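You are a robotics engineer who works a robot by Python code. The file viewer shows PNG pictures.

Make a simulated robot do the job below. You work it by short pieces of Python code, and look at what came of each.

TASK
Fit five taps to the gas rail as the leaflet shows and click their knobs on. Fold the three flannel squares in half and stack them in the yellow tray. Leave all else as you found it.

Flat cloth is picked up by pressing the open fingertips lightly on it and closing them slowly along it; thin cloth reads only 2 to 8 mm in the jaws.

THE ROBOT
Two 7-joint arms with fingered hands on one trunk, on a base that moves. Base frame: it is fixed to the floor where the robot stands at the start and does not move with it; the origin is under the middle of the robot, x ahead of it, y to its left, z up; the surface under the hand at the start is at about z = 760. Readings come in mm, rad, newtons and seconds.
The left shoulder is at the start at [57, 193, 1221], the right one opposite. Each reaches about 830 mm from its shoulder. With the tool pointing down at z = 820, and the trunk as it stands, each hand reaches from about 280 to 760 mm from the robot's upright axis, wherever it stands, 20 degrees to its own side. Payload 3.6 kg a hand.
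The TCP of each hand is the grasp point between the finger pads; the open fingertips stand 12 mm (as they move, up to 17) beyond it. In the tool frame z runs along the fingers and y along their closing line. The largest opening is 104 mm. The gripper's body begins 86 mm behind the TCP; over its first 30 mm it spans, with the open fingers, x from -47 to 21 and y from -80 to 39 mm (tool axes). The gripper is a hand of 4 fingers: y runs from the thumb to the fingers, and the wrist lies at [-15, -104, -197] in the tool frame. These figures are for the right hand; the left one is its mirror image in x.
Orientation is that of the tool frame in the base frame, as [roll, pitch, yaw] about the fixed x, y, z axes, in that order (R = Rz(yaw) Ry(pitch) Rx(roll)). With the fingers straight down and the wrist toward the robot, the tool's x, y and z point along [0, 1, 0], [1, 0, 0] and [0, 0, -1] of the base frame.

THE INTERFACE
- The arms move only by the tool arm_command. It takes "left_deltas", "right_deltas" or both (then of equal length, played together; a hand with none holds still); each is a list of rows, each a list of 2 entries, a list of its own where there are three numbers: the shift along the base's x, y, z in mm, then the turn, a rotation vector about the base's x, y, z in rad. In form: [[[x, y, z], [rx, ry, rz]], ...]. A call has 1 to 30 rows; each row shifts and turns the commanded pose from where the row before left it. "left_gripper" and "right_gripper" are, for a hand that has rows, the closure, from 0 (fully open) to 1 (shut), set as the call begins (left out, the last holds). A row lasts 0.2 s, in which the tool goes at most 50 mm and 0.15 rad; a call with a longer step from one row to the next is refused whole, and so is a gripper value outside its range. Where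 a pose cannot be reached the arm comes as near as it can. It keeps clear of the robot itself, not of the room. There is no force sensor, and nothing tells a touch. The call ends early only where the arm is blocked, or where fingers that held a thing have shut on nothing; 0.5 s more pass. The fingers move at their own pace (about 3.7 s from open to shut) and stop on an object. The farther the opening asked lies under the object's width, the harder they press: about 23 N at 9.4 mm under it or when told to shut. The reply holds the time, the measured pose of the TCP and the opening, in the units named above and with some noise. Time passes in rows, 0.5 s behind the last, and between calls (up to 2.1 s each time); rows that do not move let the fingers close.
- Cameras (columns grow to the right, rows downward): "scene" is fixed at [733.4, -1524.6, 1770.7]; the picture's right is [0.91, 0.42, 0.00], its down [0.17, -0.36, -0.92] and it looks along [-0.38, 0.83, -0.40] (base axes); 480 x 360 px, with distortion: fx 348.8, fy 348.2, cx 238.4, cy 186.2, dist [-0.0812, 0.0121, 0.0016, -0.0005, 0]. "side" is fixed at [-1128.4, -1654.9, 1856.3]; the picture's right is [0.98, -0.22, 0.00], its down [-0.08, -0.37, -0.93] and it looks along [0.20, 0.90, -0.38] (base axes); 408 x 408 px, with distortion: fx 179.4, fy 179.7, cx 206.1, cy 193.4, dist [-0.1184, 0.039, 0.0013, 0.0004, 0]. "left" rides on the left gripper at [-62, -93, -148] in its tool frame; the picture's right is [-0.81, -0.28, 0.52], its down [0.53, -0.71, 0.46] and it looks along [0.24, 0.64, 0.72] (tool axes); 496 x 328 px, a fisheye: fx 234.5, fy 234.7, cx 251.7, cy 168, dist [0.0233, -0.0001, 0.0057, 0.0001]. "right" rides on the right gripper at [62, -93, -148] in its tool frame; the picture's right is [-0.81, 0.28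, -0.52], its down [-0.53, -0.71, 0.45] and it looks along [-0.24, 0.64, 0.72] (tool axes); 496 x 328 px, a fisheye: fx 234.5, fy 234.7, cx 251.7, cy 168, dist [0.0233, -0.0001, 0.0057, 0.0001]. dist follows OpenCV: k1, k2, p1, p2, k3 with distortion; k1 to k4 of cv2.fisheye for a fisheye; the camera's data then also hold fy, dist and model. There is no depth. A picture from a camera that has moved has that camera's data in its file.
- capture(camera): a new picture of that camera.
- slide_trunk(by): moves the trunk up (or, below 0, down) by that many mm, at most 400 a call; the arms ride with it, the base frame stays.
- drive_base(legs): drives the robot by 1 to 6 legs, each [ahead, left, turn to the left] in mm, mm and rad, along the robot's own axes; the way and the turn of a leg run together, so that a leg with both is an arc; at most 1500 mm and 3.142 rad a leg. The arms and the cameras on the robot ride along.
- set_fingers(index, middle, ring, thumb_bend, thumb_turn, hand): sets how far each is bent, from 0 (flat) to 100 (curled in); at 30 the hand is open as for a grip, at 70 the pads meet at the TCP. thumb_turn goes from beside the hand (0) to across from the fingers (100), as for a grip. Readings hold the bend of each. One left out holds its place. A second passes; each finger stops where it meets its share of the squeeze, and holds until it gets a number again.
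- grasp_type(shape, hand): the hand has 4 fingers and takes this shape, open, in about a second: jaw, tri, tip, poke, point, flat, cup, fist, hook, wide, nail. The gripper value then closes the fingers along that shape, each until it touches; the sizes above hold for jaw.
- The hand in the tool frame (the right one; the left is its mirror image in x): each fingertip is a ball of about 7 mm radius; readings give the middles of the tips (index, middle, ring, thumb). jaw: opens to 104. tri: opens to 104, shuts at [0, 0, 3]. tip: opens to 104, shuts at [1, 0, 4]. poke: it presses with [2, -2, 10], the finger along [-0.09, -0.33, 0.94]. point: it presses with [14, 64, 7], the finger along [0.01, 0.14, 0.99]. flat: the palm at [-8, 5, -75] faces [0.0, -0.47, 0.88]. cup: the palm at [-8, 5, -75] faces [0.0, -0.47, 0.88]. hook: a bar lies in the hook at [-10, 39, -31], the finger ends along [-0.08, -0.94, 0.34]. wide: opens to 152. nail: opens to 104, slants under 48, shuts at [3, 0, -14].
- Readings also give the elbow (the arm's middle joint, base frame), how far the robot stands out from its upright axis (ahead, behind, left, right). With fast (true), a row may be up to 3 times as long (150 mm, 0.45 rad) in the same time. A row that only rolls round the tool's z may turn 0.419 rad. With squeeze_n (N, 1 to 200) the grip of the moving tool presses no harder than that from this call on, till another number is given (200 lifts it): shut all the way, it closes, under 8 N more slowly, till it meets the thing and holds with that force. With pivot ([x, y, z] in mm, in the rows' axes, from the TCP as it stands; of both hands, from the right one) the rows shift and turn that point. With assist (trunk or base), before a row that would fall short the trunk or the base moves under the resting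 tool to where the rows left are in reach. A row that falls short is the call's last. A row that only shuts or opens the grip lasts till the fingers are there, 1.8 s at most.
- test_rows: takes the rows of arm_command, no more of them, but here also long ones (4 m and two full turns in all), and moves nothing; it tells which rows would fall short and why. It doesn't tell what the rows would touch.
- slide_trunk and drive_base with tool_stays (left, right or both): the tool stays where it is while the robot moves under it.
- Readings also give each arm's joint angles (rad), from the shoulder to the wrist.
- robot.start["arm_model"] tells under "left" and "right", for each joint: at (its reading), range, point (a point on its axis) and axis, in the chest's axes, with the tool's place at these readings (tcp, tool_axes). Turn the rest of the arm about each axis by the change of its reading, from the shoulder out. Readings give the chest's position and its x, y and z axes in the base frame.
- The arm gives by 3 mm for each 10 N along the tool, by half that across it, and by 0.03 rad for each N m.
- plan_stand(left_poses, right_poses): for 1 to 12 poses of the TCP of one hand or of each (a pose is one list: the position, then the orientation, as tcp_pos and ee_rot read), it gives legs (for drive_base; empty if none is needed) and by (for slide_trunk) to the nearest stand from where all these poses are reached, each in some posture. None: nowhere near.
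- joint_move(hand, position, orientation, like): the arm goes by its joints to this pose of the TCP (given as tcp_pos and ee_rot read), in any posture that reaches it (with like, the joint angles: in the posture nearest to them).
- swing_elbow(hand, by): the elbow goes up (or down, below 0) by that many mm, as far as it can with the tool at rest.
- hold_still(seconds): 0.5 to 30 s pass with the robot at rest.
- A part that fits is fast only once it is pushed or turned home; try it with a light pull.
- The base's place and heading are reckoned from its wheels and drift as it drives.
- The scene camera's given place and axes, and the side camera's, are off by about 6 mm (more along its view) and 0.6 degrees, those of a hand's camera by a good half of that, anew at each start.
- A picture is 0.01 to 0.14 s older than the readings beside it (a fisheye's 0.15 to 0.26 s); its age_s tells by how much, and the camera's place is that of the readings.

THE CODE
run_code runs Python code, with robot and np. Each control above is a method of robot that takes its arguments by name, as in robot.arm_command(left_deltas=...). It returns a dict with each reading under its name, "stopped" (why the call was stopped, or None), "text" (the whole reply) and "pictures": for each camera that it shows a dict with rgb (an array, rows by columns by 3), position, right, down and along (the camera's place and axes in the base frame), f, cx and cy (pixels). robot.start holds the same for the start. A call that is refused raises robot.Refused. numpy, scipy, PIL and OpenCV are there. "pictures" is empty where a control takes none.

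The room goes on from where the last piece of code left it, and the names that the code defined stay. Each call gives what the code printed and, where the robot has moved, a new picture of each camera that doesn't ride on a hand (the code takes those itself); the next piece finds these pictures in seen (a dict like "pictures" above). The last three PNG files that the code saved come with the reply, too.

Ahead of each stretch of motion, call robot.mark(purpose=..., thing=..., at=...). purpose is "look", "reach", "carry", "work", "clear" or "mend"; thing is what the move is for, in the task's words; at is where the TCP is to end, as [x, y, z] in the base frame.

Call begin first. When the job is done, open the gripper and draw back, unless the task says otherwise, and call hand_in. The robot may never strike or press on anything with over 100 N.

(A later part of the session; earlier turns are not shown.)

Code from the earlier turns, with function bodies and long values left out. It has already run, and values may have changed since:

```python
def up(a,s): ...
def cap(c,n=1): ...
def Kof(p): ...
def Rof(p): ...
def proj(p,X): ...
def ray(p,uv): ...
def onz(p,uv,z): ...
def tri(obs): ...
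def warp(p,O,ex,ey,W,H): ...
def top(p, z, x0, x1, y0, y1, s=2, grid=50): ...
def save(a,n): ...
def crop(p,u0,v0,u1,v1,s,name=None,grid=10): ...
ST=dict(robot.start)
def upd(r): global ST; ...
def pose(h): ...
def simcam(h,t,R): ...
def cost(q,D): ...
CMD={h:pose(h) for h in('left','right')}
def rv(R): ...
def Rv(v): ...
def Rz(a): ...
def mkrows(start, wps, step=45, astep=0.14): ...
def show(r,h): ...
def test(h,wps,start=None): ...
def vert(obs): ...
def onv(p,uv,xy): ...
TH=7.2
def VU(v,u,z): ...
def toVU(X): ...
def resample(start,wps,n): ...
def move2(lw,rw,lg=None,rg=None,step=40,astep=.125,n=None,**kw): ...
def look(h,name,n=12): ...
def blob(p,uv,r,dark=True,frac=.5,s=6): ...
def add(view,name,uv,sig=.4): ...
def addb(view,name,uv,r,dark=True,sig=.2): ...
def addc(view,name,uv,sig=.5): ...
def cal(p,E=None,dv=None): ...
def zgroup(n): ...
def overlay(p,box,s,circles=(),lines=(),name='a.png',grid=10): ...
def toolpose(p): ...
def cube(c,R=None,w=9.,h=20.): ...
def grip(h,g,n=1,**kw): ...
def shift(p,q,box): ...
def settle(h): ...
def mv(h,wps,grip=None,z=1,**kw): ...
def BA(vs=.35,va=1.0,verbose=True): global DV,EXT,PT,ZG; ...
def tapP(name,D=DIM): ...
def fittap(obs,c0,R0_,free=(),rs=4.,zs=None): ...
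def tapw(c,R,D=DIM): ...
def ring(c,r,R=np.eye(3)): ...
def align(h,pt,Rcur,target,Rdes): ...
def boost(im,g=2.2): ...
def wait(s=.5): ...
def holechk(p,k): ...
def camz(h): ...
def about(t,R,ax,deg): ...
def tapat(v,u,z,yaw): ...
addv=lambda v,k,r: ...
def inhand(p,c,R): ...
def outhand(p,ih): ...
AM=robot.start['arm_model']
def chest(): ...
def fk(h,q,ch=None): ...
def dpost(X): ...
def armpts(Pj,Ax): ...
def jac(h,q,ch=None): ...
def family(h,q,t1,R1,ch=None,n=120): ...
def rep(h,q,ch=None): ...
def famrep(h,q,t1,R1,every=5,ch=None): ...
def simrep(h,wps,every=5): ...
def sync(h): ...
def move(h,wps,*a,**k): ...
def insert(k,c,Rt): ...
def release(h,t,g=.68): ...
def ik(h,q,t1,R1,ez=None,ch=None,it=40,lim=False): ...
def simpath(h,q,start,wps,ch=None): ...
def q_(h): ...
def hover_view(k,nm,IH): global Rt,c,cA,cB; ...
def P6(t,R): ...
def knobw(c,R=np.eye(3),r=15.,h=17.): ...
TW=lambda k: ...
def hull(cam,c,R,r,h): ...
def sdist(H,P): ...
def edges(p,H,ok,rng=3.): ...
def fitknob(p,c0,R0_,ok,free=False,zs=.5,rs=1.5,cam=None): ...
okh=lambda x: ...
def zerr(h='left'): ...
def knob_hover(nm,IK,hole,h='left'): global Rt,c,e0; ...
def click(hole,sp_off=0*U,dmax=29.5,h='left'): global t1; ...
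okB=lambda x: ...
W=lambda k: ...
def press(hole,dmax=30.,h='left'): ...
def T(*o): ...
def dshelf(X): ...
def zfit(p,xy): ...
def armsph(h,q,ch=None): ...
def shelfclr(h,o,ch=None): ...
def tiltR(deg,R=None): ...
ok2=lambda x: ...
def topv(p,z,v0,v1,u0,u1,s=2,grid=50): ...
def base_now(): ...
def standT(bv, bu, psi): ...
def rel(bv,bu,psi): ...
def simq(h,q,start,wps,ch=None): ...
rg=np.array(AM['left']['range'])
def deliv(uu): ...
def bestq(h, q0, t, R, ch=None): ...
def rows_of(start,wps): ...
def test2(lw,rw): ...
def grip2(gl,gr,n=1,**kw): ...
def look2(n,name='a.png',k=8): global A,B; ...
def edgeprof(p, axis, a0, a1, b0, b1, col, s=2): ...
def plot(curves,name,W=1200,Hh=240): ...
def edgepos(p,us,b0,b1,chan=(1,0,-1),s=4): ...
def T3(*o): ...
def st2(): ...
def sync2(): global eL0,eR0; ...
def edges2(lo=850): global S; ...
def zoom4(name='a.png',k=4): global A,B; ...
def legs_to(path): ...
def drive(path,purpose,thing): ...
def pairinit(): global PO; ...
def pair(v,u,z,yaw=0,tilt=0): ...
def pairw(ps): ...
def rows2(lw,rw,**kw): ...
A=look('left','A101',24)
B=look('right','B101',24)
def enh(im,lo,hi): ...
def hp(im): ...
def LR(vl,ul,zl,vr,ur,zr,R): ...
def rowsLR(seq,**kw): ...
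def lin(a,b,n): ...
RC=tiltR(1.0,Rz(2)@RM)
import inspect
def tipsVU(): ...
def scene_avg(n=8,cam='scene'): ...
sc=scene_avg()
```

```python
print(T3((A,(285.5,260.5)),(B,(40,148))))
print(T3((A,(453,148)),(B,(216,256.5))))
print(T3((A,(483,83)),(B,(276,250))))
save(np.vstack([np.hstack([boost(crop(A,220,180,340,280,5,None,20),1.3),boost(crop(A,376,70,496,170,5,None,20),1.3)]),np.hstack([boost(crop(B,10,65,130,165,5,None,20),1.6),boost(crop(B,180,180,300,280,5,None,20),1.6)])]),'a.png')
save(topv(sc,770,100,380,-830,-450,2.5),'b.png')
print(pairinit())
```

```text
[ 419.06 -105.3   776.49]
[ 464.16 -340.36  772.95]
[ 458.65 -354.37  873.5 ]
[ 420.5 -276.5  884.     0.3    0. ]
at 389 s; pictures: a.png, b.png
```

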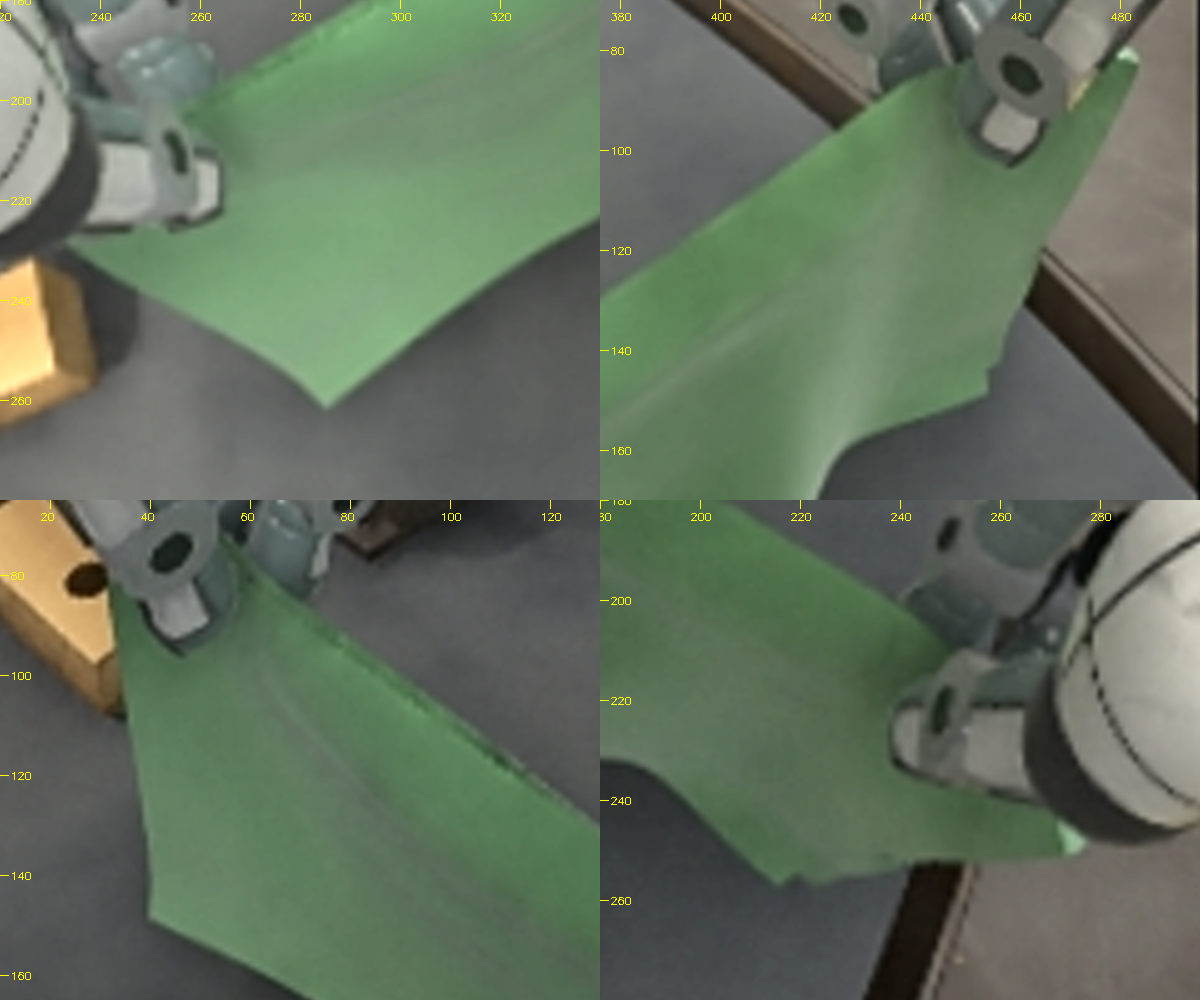

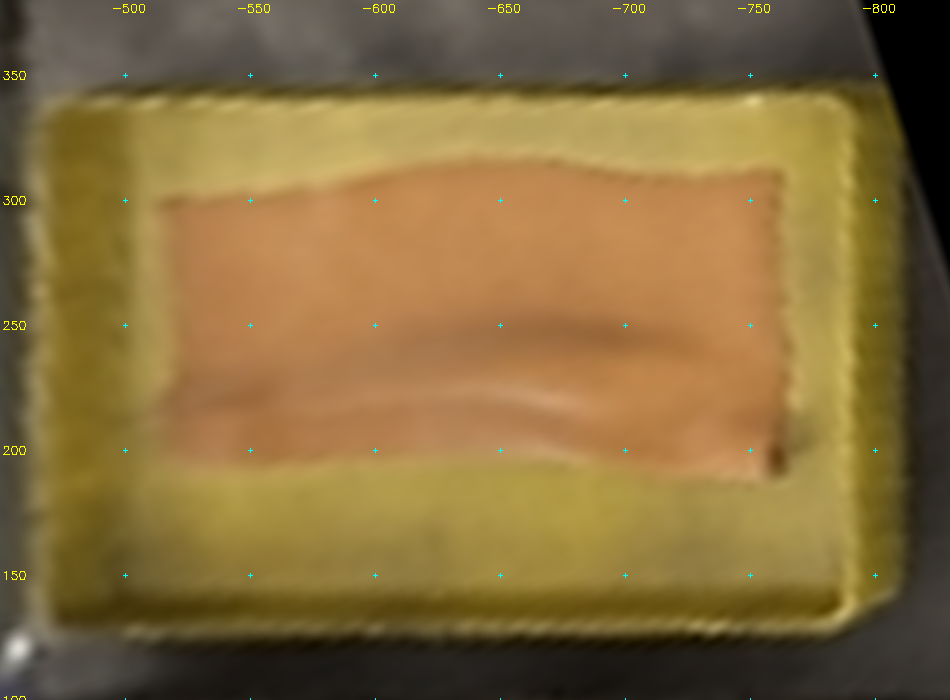

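```python
u0=-632
carry=[(408,-320,908,0,6),(385,-410,920,0,13),(352,-520,918,0,19),(330,-600,905,0,22),(320,u0,888,0,22)]
lay=[(308,u0,876,0,22),(283,u0,864,0,22),(252,u0,846,0,22),(228,u0,825,0,22),(212,u0,806,0,22),(203,u0,794,0,22)]
lw,rw=pairw(carry+lay)
print(test2(lw,rw))
```

```text
every row is in reach
left fingertips at the last pose, as now bent (base frame): [[279.0, -511.0, 794.0], [275.0, -493.0, 792.0], [264.0, -477.0, 794.0], [264.0, -507.0, 788.0]]
right fingertips at the last pose, as now bent (base frame): [[301.0, -690.0, 792.0], [301.0, -708.0, 792.0], [297.0, -725.0, 794.0], [287.0, -698.0, 789.0]]
at 389 s; pictures: scene, side
```

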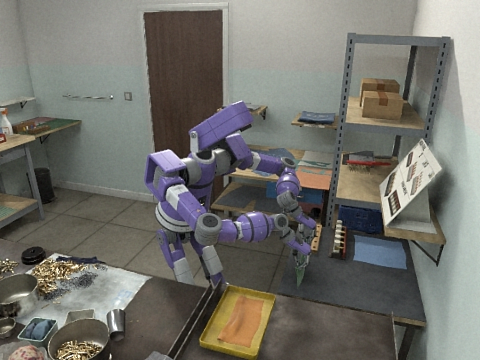

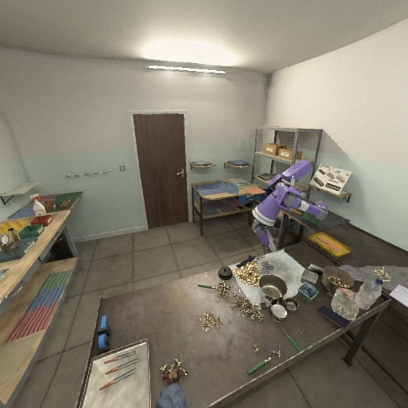

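```python
carry=[(412,-300,912,0,6),(385,-400,924,0,13),(350,-520,922,0,19),(325,-610,910,0,22),(316,u0,892,0,22)]
lw,rw=pairw(carry)
print(test2(lw,rw)[:40])
robot.mark(purpose='carry',thing='green flannel square',at=list(VU(203,u0,794)))
move2(lw,rw,n=16)
wait(.5)
look2(204,'a.png')
```

```text
every row is in reach
left fingertips at
left t=392.5 stopped: None tcp [ 379.5 -491.9  892.9] err [-1.06 -0.73  0.9 ] rot err [0.2  0.13 0.24] grip 0.0
right t=392.5 stopped: None tcp [ 405.  -683.9  891.9] err [ 0.12 -0.25 -0.1 ] rot err [-0.16  0.19 -0.22] grip 0.0
at 393 s; pictures: scene, side, a.png
```

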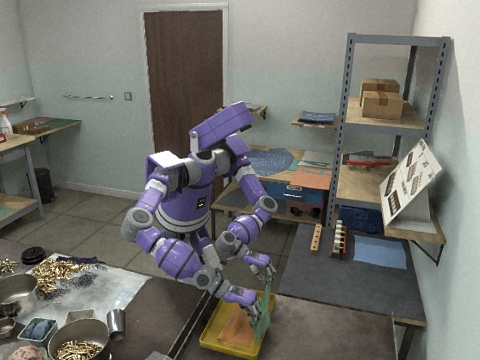

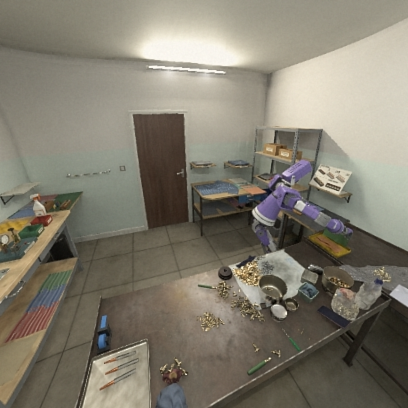

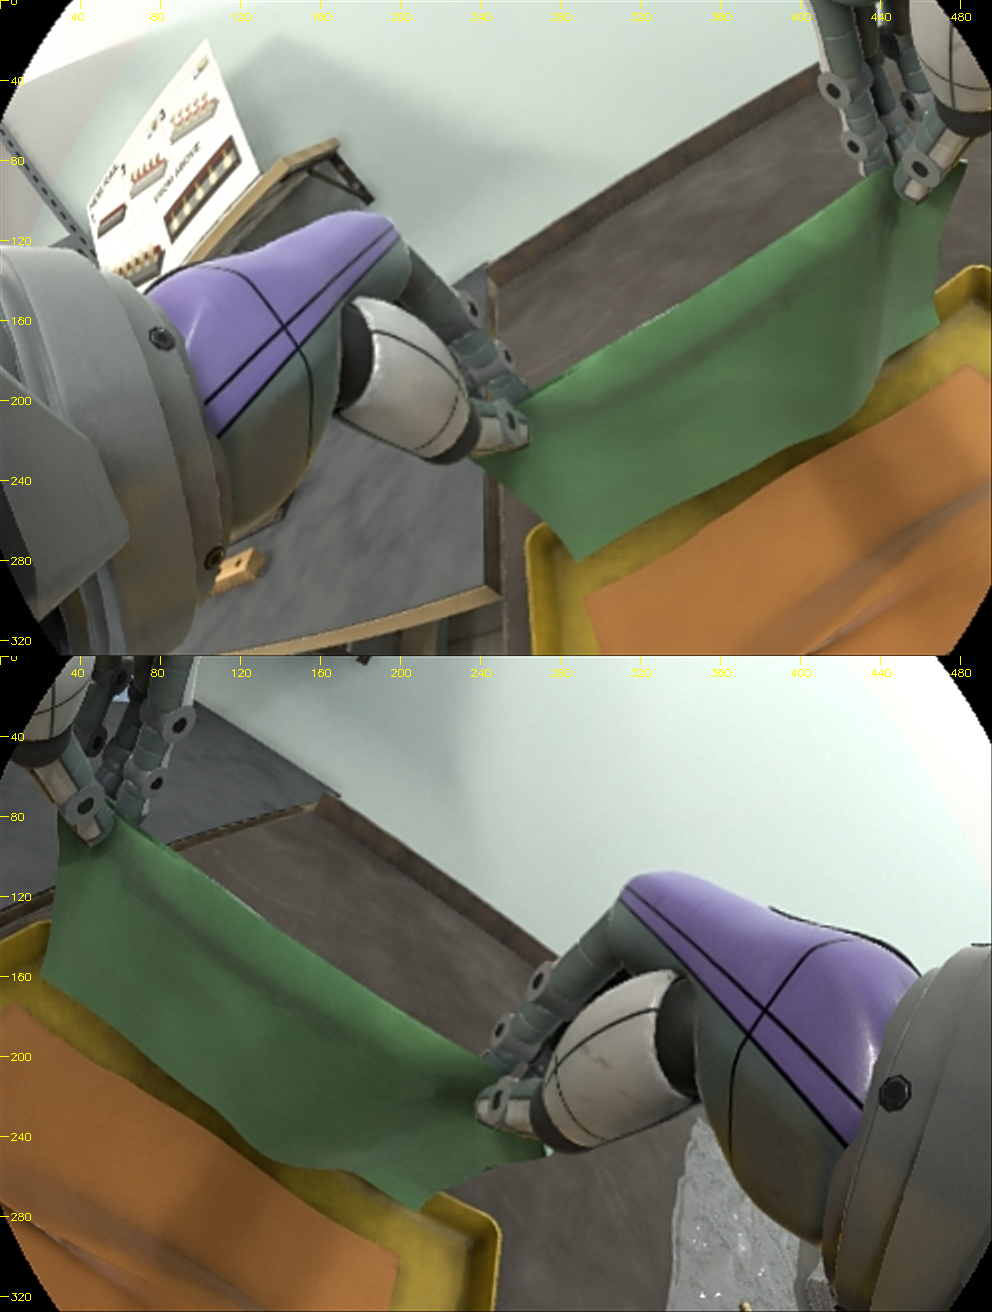

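```python
def TV(*a): return toVU(T3(*a)).round(1)
print('green L',TV((A,(290,280)),(B,(21,160))))
print('green R',TV((A,(468.5,164)),(B,(210,277))))
print('orange L',TV((A,(291,298.5)),(B,(7,173.5))))
print('orange R',TV((A,(485,182)),(B,(199,298))))
```

```text
green L [ 312.4 -513.7  784.7]
green R [ 337.8 -758.6  769.9]
orange L [ 300.8 -502.6  764. ]
orange R [ 302.7 -750.8  773.4]
at 393 s; pictures: none, as the robot has not moved
```

```python
u0=-625
lay=[(305,u0,878,0,22),(282,u0,865,0,22),(252,u0,847,0,22),(228,u0,826,0,22),(211,u0,807,0,22),(201,u0,795,0,22)]
lw,rw=pairw(lay)
robot.mark(purpose='carry',thing='green flannel square',at=list(VU(201,u0,795)))
move2(lw,rw,n=12)
wait(.5)
look2(205,'a.png')
sc=scene_avg();save(topv(sc,772,100,380,-830,-450,2.5),'b.png')
```

```text
left t=396.1 stopped: None tcp [ 264.8 -499.7  795.2] err [-0.79 -1.06  0.2 ] rot err [ 0.1  -0.    0.18] grip 0.0
right t=396.1 stopped: None tcp [ 289.5 -691.6  794.9] err [-0.41 -0.48 -0.1 ] rot err [-0.27  0.17 -0.16] grip 0.0
at 397 s; pictures: scene, side, a.png, b.png
```

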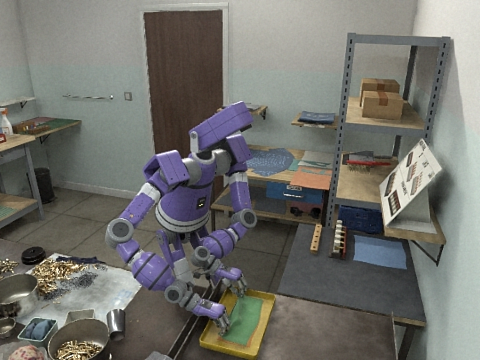

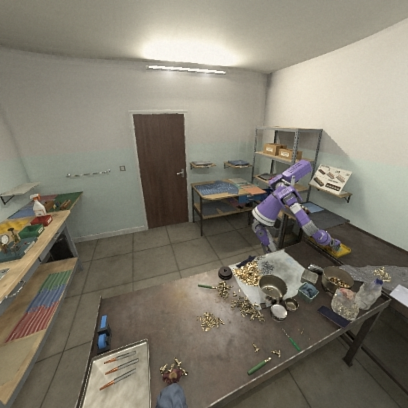

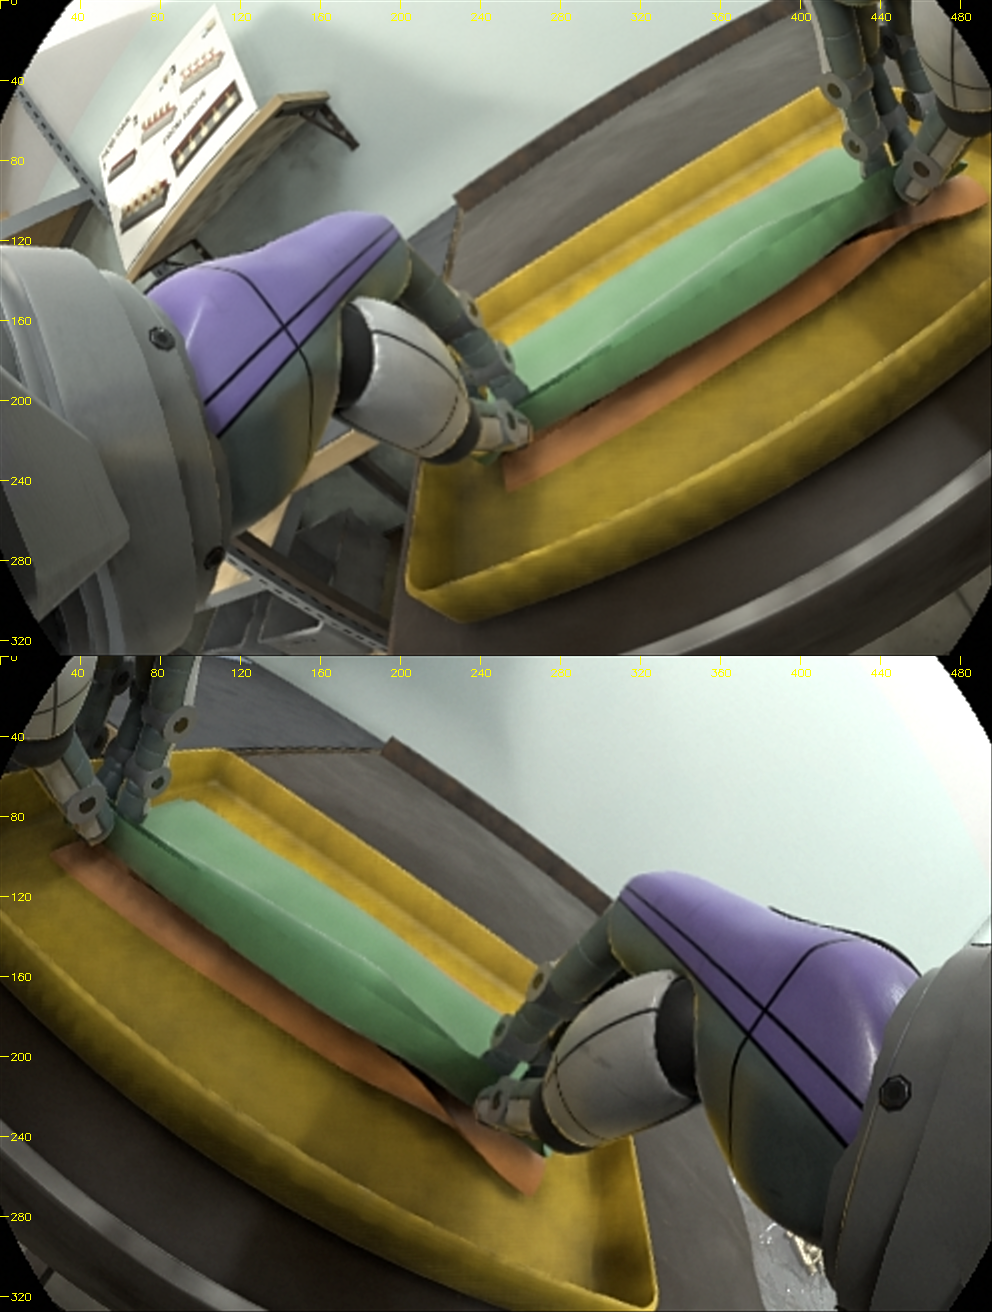

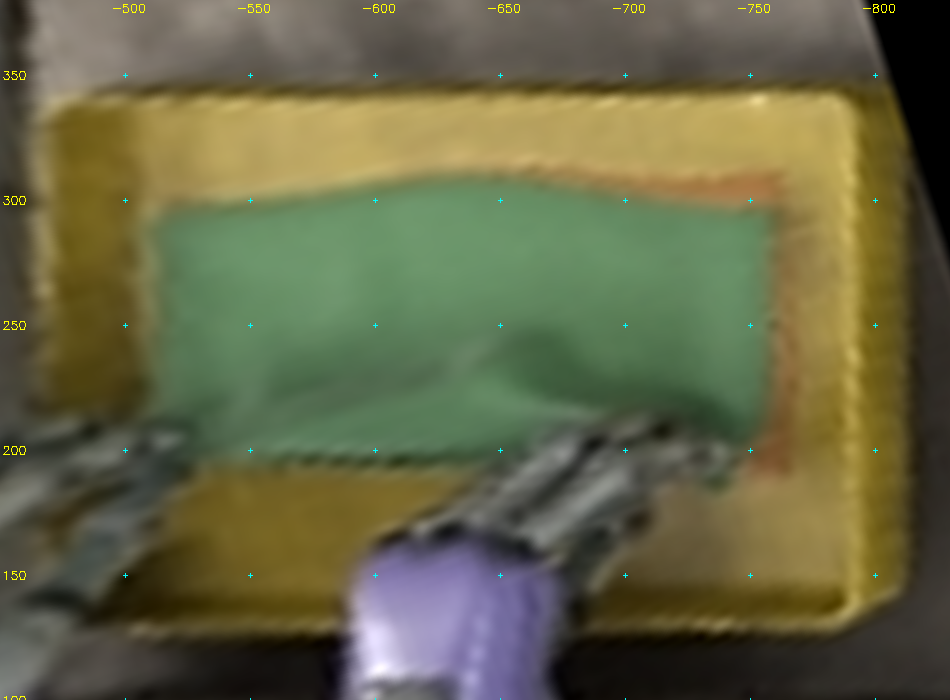

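```python
lw,rw=pairw([(200,u0,789.5,0,22)])
rows2(lw,rw)
robot.mark(purpose='clear',thing='green flannel square',at=list(VU(205,u0,875)))
grip2(.66,.66)
zoom4('b.png')
lw,rw=pairw([(188,u0,792,0,18),(178,u0,798,0,12),(177,u0,822,0,7),(205,u0,875,0,0)])
print(test2(lw,rw)[:40])
```

```text
stopped None 397.1
left t=398.3 stopped: None tcp [ 264.5 -498.3  789.3] err [-0.1   0.47 -0.2 ] rot err [0.21 0.01 0.24] grip 34.3
right t=398.3 stopped: None tcp [ 289.  -692.2  789.8] err [ 0.09 -0.96  0.3 ] rot err [-0.27  0.17 -0.28] grip 34.3
[[-6.1, 24.9, 4.0], [11.4, 25.6, 4.2], [28.0, 25.0, -0.2], [-0.5, -25.6, 3.0]] [[6.2, 25.3, 4.3], [-11.0, 25.0, 4.1], [-27.3, 24.5, -0.1], [-0.2, -25.8, 3.5]]
every row is in reach
left fingertips at
at 398 s; pictures: scene, side, b.png
```

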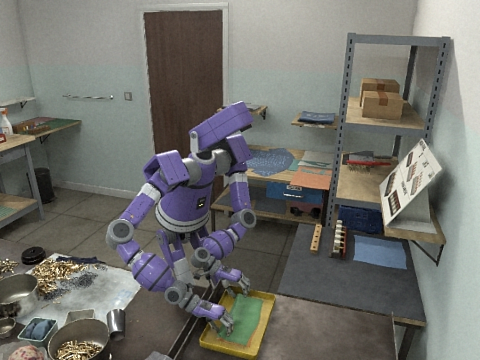

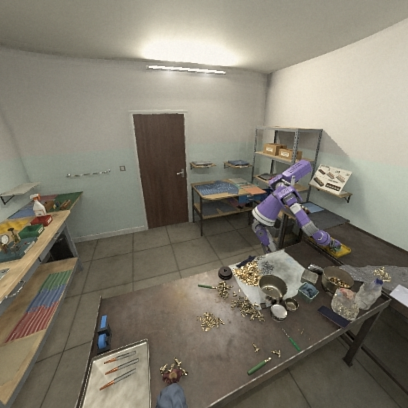

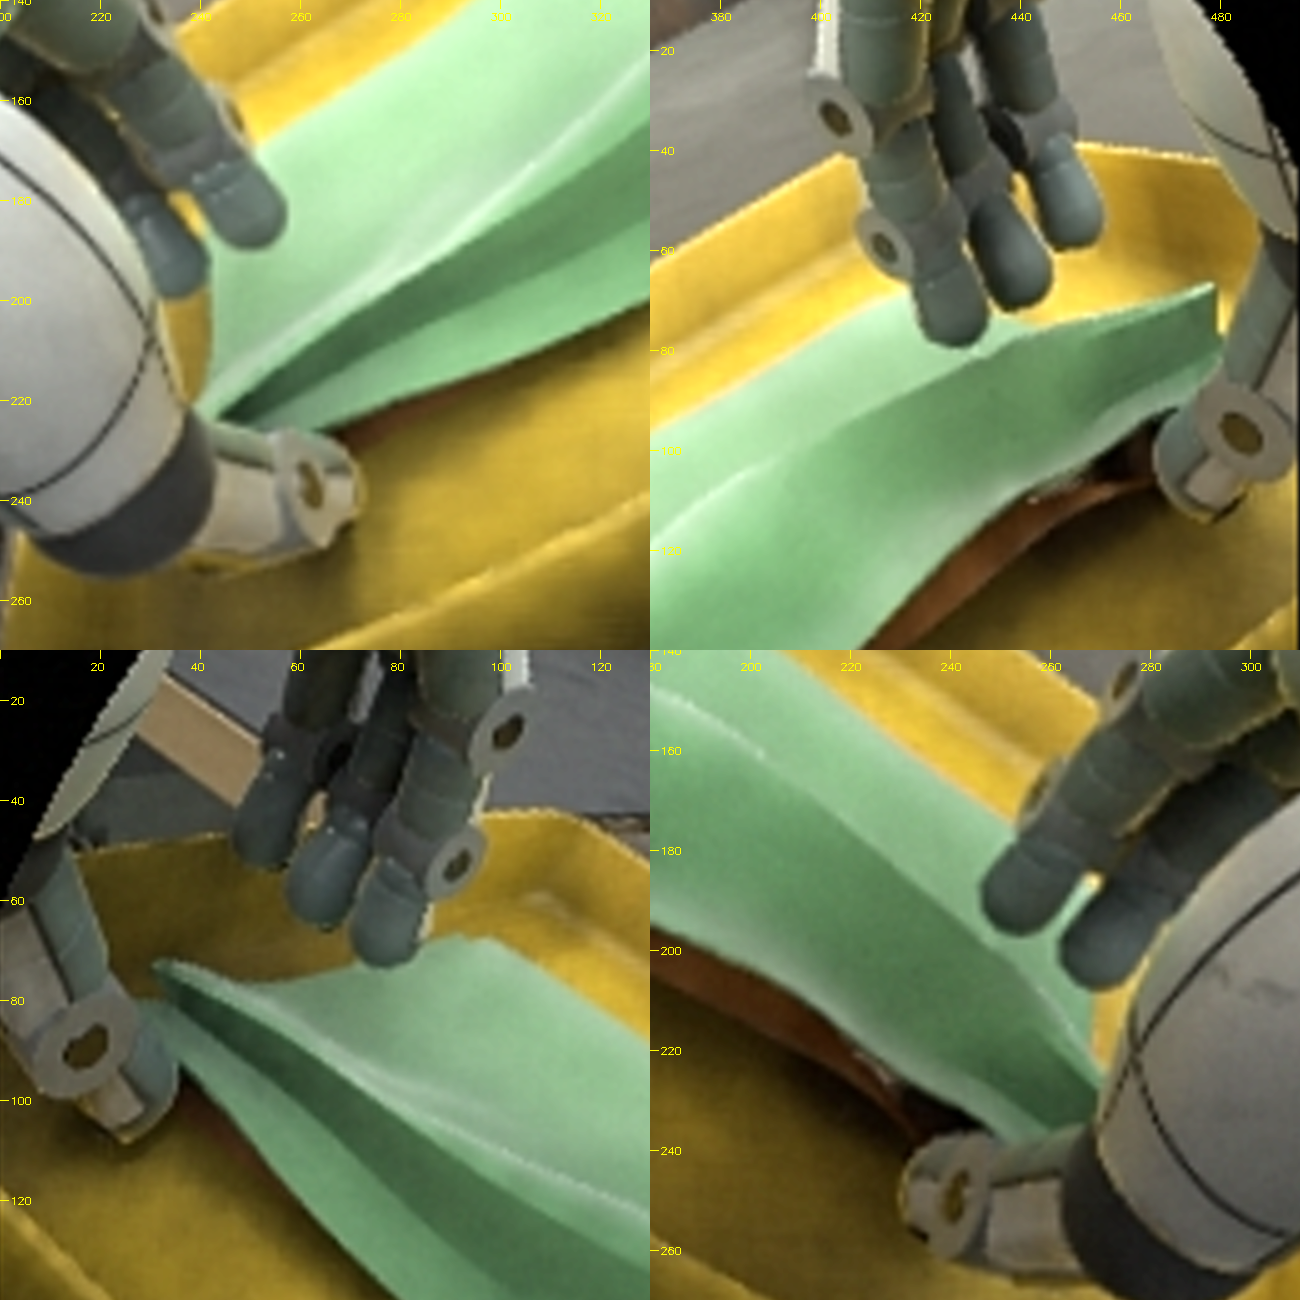

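```python
move2(lw,rw,n=6)
wait(.5)
look2(206,'a.png')
sc=scene_avg();save(topv(sc,772,100,380,-830,-450,2.5),'b.png')
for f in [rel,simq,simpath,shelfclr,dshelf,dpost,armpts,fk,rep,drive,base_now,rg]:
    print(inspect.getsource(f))
```

```text
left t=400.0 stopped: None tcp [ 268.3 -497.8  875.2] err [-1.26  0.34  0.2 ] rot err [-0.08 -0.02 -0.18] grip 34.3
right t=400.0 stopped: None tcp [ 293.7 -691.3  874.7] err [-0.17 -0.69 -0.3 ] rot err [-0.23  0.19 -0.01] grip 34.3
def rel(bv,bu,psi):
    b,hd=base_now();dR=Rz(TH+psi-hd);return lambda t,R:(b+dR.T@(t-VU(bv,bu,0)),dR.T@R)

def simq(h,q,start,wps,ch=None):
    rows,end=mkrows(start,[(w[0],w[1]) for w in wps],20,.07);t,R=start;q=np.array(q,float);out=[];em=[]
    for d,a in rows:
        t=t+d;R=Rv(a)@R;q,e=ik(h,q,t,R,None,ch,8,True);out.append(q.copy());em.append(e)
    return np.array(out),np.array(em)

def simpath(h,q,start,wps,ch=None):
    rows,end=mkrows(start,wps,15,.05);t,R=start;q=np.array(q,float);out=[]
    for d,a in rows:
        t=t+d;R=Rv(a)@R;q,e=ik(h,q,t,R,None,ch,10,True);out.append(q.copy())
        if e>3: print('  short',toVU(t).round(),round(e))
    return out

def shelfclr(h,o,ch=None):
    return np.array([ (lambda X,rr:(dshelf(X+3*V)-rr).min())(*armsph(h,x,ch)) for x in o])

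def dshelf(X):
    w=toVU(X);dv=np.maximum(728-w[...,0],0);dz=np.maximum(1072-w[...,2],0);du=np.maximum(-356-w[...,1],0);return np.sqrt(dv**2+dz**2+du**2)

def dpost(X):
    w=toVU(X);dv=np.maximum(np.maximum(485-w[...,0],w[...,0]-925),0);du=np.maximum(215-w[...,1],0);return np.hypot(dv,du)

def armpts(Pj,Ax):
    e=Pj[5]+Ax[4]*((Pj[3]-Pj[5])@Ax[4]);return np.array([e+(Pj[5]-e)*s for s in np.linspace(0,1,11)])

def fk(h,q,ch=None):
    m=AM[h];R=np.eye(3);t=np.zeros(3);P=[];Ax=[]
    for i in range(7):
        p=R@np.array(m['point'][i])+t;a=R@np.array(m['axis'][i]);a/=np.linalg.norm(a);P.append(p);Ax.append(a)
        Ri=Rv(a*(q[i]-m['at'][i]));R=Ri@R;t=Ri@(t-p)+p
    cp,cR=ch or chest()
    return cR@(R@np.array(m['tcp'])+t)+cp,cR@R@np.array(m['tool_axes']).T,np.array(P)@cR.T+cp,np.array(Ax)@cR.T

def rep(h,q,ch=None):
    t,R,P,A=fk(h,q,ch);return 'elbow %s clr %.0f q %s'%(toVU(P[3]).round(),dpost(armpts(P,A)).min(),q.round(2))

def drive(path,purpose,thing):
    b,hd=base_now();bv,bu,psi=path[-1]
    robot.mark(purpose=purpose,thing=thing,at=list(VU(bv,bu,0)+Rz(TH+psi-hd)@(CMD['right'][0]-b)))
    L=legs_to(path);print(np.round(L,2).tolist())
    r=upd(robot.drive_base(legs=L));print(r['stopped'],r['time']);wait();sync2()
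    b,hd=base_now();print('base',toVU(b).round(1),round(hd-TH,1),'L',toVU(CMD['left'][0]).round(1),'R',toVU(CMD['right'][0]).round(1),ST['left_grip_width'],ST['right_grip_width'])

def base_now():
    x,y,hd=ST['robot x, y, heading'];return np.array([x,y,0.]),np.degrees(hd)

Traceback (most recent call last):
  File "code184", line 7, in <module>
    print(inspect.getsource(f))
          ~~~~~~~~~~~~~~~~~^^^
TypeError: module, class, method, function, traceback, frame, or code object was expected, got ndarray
at 400 s; pictures: scene, side, a.png, b.png
```

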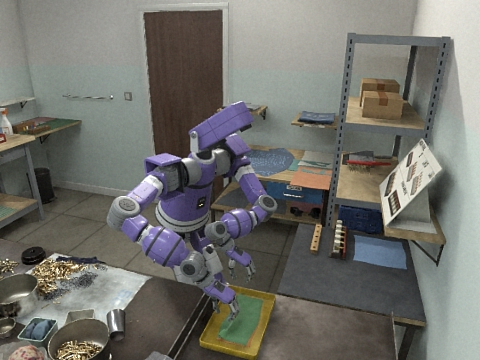

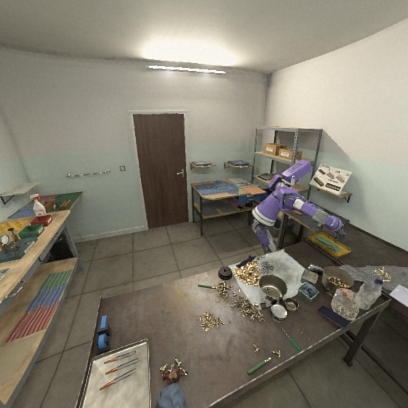

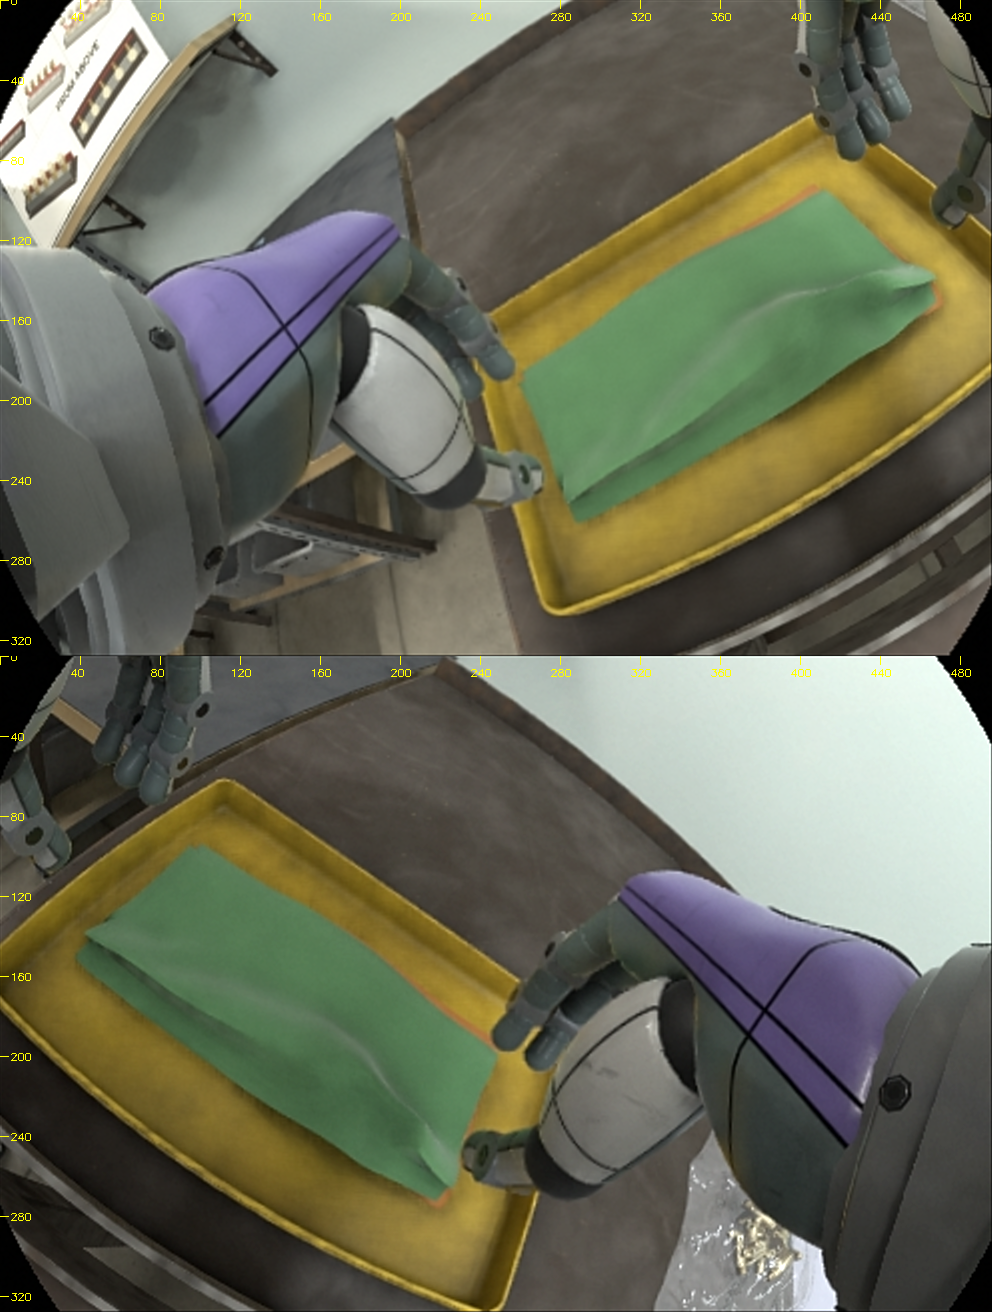

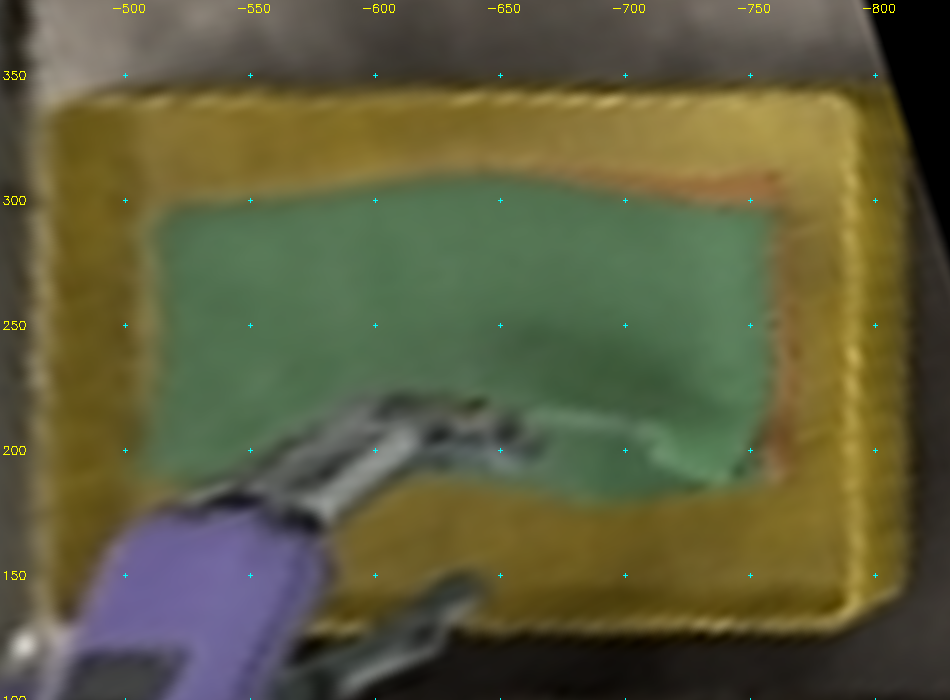

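```python
print('far L',TV((A,(262,186.5)),(B,(101,95))))
print('far R',TV((A,(413,96)),(B,(248,197))))
print('ridge L end',TV((A,(283,251)),(B,(42.5,138.5))))
print('fold L end',TV((A,(289,260.5)),(B,(38.5,150))))
print('ridge R end',TV((A,(467,138)),(B,(228,261))))
print('fold R end',TV((A,(466,150)),(B,(221,272))))
print(ST['left_joints'] if 'left_joints' in ST else [k for k in ST])
for h in('left','right'):print(h,AM[h]['range'])
```

```text
far L [ 297.3 -507.8  768.2]
far R [ 288.6 -750.2  776.8]
ridge L end [ 193.2 -511.5  784. ]
fold L end [ 184.7 -509.5  769.4]
ridge R end [ 194.3 -752.4  787.1]
fold R end [ 193.8 -764.3  748.3]
['stopped', 'text', 'time', 'left_tcp_pos', 'left_ee_rot', 'left_grip_width', 'left_shape', 'left_bend', 'left_fingertips', 'left_joint angles', 'left_elbow', 'right_tcp_pos', 'right_ee_rot', 'right_grip_width', 'right_shape', 'right_bend', 'right_fingertips', 'right_joint angles', 'right_elbow', 'trunk travel left (down, up)', 'robot x, y, heading', 'stands out', 'chest position', 'chest axes', 'pictures', 'arm_model', "right joints allow a turn about the tool's z of", "left joints allow a turn about the tool's z of", 'taken', 'stopped in row 22 (left hand)', 'stopped in leg 1', 'stopped in row 1 (left hand)', 'right hand out of reach, approached as far as the arm can']
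left [[-1.15192, 2.96706], [-0.40143, 2.56563], [-2.56563, 2.56563], [0.03491, 2.51327], [-2.86234, 2.86234], [-2.00713, 2.00713], [-3.00197, 3.00197]]
right [[-1.15192, 2.96706], [-0.40143, 2.56563], [-2.56563, 2.56563], [0.03491, 2.51327], [-2.86234, 2.86234], [-2.00713, 2.00713], [-3.00197, 3.00197]]
at 400 s; pictures: none, as the robot has not moved
```

```python
qL=np.array(ST['left_joint angles']);qR=np.array(ST['right_joint angles'])
print(qL,qR,ST['stands out'],ST['trunk travel left (down, up)'],toVU(np.array(ST['chest position'])))
print(toVU(np.array(ST['left_elbow'])),toVU(np.array(ST['right_elbow'])))
def chest_at(bv,bu,psi):
    b,hd=base_now();dR=Rz(TH+psi-hd);cp,cR=chest();return VU(bv,bu,0)+dR@(cp-b),dR@cR
def pose_at(bv,bu,psi,pose):
    b,hd=base_now();dR=Rz(TH+psi-hd);return VU(bv,bu,0)+dR@(pose[0]-b),dR@pose[1]
def clrpost(h,q,ch):
    X,rr=armsph(h,q,ch);return (dpost(X)-rr).min()
def evalstand(bv,bu,psi,ps,verbose=False):
    ch=chest_at(bv,bu,psi);lw,rw=pairw(ps);res=[]
    for h,q,w in(('left',qL,lw),('right',qR,rw)):
        o,em=simq(h,q,pose_at(bv,bu,psi,CMD[h]),w,ch)
        s='%s emax %.1f shelf %.0f'%(h,em.max(),shelfclr(h,o,ch).min())
        if h=='left': s+=' post %.0f'%min(clrpost(h,x,ch) for x in o)
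        s+=' elbow %s q %s'%(toVU(fk(h,o[-1],ch)[2][3]).round(),o[-1].round(2))
        res.append(s)
    print((bv,bu,psi));print('  '+'\n  '.join(res))
ps=[(660,-200,890,10,5),(740,-30,860,2,3),(772,30,815,0,0),(775,34,772,0,0)]
for st in [(150,-100,-7),(160,-115,-7),(165,-130,-7),(165,-130,0),(160,-100,-15),(170,-150,5)]:
    evalstand(*st,ps)
```

```text
[ 1.44 -0.1  -1.54  1.56  0.44 -1.98  2.  ] [ 2.02  1.15 -2.13  1.71  1.42 -0.4   0.13] [590.0, 260.0, 260.0, 540.0] [-449.0, 87.0] [ -84.39 -240.32 1228.1 ]
[ 226.52 -257.42 1064.  ] [-154.02 -732.47 1212.  ]
(150, -100, -7)
  left emax 0.0 shelf 44 post -56 elbow [ 452.  274. 1111.] q [ 1.48  0.86 -1.63  1.33  0.64 -0.66  1.17]
  right emax 0.0 shelf 43 elbow [ 463. -247. 1088.] q [ 1.54 -0.19 -1.79  0.64  0.74 -0.76  1.16]
(160, -115, -7)
  left emax 0.0 shelf 44 post -55 elbow [ 453.  271. 1115.] q [ 1.48  0.91 -1.65  1.37  0.63 -0.64  1.18]
  right emax 0.0 shelf 43 elbow [ 472. -258. 1087.] q [ 1.54 -0.2  -1.79  0.67  0.71 -0.79  1.21]
(165, -130, -7)
  left emax 0.0 shelf 44 post -55 elbow [ 452.  264. 1119.] q [ 1.48  0.94 -1.66  1.38  0.63 -0.61  1.17]
  right emax 0.0 shelf 43 elbow [ 473. -260. 1086.] q [ 1.53 -0.24 -1.78  0.64  0.69 -0.8   1.21]
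(165, -130, 0)
  left emax 0.0 shelf 44 post -50 elbow [ 441.  256. 1109.] q [ 1.52  0.76 -1.67  1.27  0.7  -0.61  1.06]
  right emax 0.0 shelf 43 elbow [ 505. -288. 1089.] q [ 1.56 -0.02 -1.79  0.89  0.64 -0.89  1.37]
(160, -100, -15)
  left emax 0.0 shelf 44 post -57 elbow [ 474.  284. 1131.] q [ 1.45  1.08 -1.67  1.49  0.54 -0.65  1.35]
  right emax 12.0 shelf 43 elbow [ 434. -241. 1070.] q [ 1.42 -0.33 -1.52  0.54  0.52 -0.76  0.98]
(170, -150, 5)
  left emax 0.0 shelf 44 post -47 elbow [ 431.  236. 1107.] q [ 1.55  0.67 -1.7   1.18  0.79 -0.57  0.95]
  right emax 0.0 shelf 38 elbow [ 528. -303. 1090.] q [ 1.57  0.06 -1.79  0.99  0.61 -0.95  1.46]
at 400 s; pictures: none, as the robot has not moved
```

```python
def selfmotion(h,q,t,R,ch,steps=60,dq=.04):
    out=[]
    for sgn in(1,-1):
        x=q.copy();nprev=None;seq=[]
        for i in range(steps):
            J=jac(h,x,ch)[0];n=np.linalg.svd(J)[2][-1]
            if nprev is None: n=n*sgn*np.sign(n[2])
            elif n@nprev<0:n=-n
            nprev=n;x,e=ik(h,x+dq*n,t,R,None,ch,10,False)
            r_=np.array(AM[h]['range'])
            if (x<r_[:,0]+.03).any() or (x>r_[:,1]-.03).any():break
            seq.append(x.copy())
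        out=seq[::-1]+out if sgn==-1 else [q]+seq
    return out
for st in [(160,-115,-7),(165,-130,0)]:
    ch=chest_at(*st);lw,rw=pairw(ps)
    o,em=simq('left',qL,pose_at(*st,CMD['left']),lw,ch)
    sm=selfmotion('left',o[-1],*lw[-1],ch)
    print(st)
    for x in sm[::5]:
        print('  elbow',toVU(fk('left',x,ch)[2][3]).round(),'post %.0f'%clrpost('left',x,ch),'shelf %.0f'%shelfclr('left',[x],ch)[0],x.round(2))
```

```text
(160, -115, -7)
  elbow [ 509.  226. 1195.] post -55 shelf 47 [ 1.97  0.71 -2.53  1.37  0.47 -0.4   1.92]
  elbow [ 501.  237. 1185.] post -55 shelf 51 [ 1.92  0.75 -2.42  1.37  0.53 -0.43  1.78]
  elbow [ 493.  247. 1174.] post -55 shelf 54 [ 1.86  0.8  -2.3   1.37  0.57 -0.47  1.65]
  elbow [ 484.  255. 1162.] post -54 shelf 58 [ 1.79  0.84 -2.17  1.37  0.6  -0.5   1.53]
  elbow [ 476.  261. 1150.] post -50 shelf 63 [ 1.71  0.87 -2.03  1.37  0.61 -0.54  1.42]
  elbow [ 467.  266. 1137.] post -50 shelf 67 [ 1.63  0.89 -1.89  1.37  0.62 -0.58  1.32]
  elbow [ 458.  270. 1123.] post -51 shelf 71 [ 1.53  0.9  -1.74  1.37  0.63 -0.62  1.23]
  elbow [ 450.  272. 1110.] post -51 shelf 76 [ 1.44  0.91 -1.59  1.37  0.62 -0.65  1.15]
  elbow [ 442.  272. 1096.] post -52 shelf 77 [ 1.35  0.9  -1.44  1.37  0.62 -0.69  1.06]
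  elbow [ 434.  271. 1082.] post -51 shelf 77 [ 1.25  0.89 -1.29  1.37  0.6  -0.73  0.98]
  elbow [ 426.  268. 1067.] post -50 shelf 77 [ 1.16  0.87 -1.13  1.37  0.59 -0.76  0.9 ]
  elbow [ 418.  263. 1052.] post -50 shelf 77 [ 1.07  0.84 -0.98  1.37  0.57 -0.8   0.82]
  elbow [ 410.  256. 1037.] post -49 shelf 77 [ 0.99  0.8  -0.84  1.37  0.54 -0.84  0.73]
  elbow [ 402.  247. 1021.] post -43 shelf 77 [ 0.92  0.74 -0.69  1.37  0.51 -0.88  0.64]
  elbow [ 395.  234. 1005.] post -36 shelf 77 [ 0.86  0.68 -0.55  1.37  0.47 -0.92  0.54]
  elbow [388. 219. 989.] post -26 shelf 77 [ 0.81  0.61 -0.41  1.37  0.42 -0.96  0.44]
  elbow [383. 200. 975.] post -16 shelf 77 [ 0.78  0.52 -0.28  1.37  0.37 -0.99  0.34]
  elbow [380. 179. 963.] post -6 shelf 77 [ 0.76  0.44 -0.15  1.37  0.32 -1.03  0.23]
  elbow [378. 156. 953.] post 5 shelf 77 [ 0.75  0.34 -0.03  1.37  0.26 -1.06  0.12]
(165, -130, 0)
  elbow [ 494.  213. 1189.] post -53 shelf 52 [ 1.95  0.56 -2.52  1.27  0.58 -0.34  1.81]
  elbow [ 487.  223. 1179.] post -55 shelf 55 [ 1.91  0.61 -2.41  1.27  0.64 -0.38  1.66]
  elbow [ 479.  233. 1168.] post -50 shelf 59 [ 1.85  0.65 -2.29  1.27  0.68 -0.42  1.53]
  elbow [ 470.  241. 1156.] post -50 shelf 63 [ 1.79  0.69 -2.16  1.27  0.7  -0.46  1.41]
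  elbow [ 462.  247. 1143.] post -45 shelf 67 [ 1.72  0.72 -2.02  1.27  0.71 -0.51  1.29]
  elbow [ 453.  252. 1129.] post -48 shelf 72 [ 1.64  0.74 -1.88  1.27  0.71 -0.55  1.19]
  elbow [ 444.  255. 1115.] post -49 shelf 76 [ 1.55  0.76 -1.73  1.27  0.71 -0.59  1.1 ]
  elbow [ 436.  256. 1100.] post -50 shelf 77 [ 1.47  0.76 -1.58  1.27  0.69 -0.64  1.01]
  elbow [ 427.  255. 1085.] post -50 shelf 77 [ 1.38  0.76 -1.43  1.27  0.67 -0.68  0.92]
  elbow [ 419.  252. 1070.] post -48 shelf 77 [ 1.29  0.75 -1.28  1.27  0.65 -0.72  0.84]
  elbow [ 411.  248. 1055.] post -45 shelf 77 [ 1.21  0.72 -1.13  1.27  0.62 -0.77  0.75]
  elbow [ 404.  241. 1039.] post -41 shelf 77 [ 1.13  0.69 -0.98  1.27  0.59 -0.81  0.67]
  elbow [ 397.  231. 1024.] post -35 shelf 77 [ 1.06  0.64 -0.83  1.27  0.55 -0.85  0.58]
  elbow [ 391.  219. 1009.] post -28 shelf 77 [ 1.    0.59 -0.69  1.27  0.5  -0.89  0.49]
  elbow [385. 205. 995.] post -20 shelf 77 [ 0.94  0.53 -0.55  1.27  0.45 -0.93  0.39]
  elbow [381. 188. 982.] post -11 shelf 77 [ 0.9   0.45 -0.41  1.27  0.4  -0.96  0.29]
  elbow [378. 168. 971.] post -1 shelf 77 [ 0.87  0.38 -0.28  1.27  0.34 -1.    0.19]
  elbow [377. 147. 962.] post 10 shelf 77 [ 0.85  0.29 -0.15  1.27  0.27 -1.02  0.09]
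  elbow [378. 124. 956.] post 19 shelf 77 [ 0.84  0.2  -0.02  1.27  0.21 -1.05 -0.02]
at 400 s; pictures: none, as the robot has not moved
```

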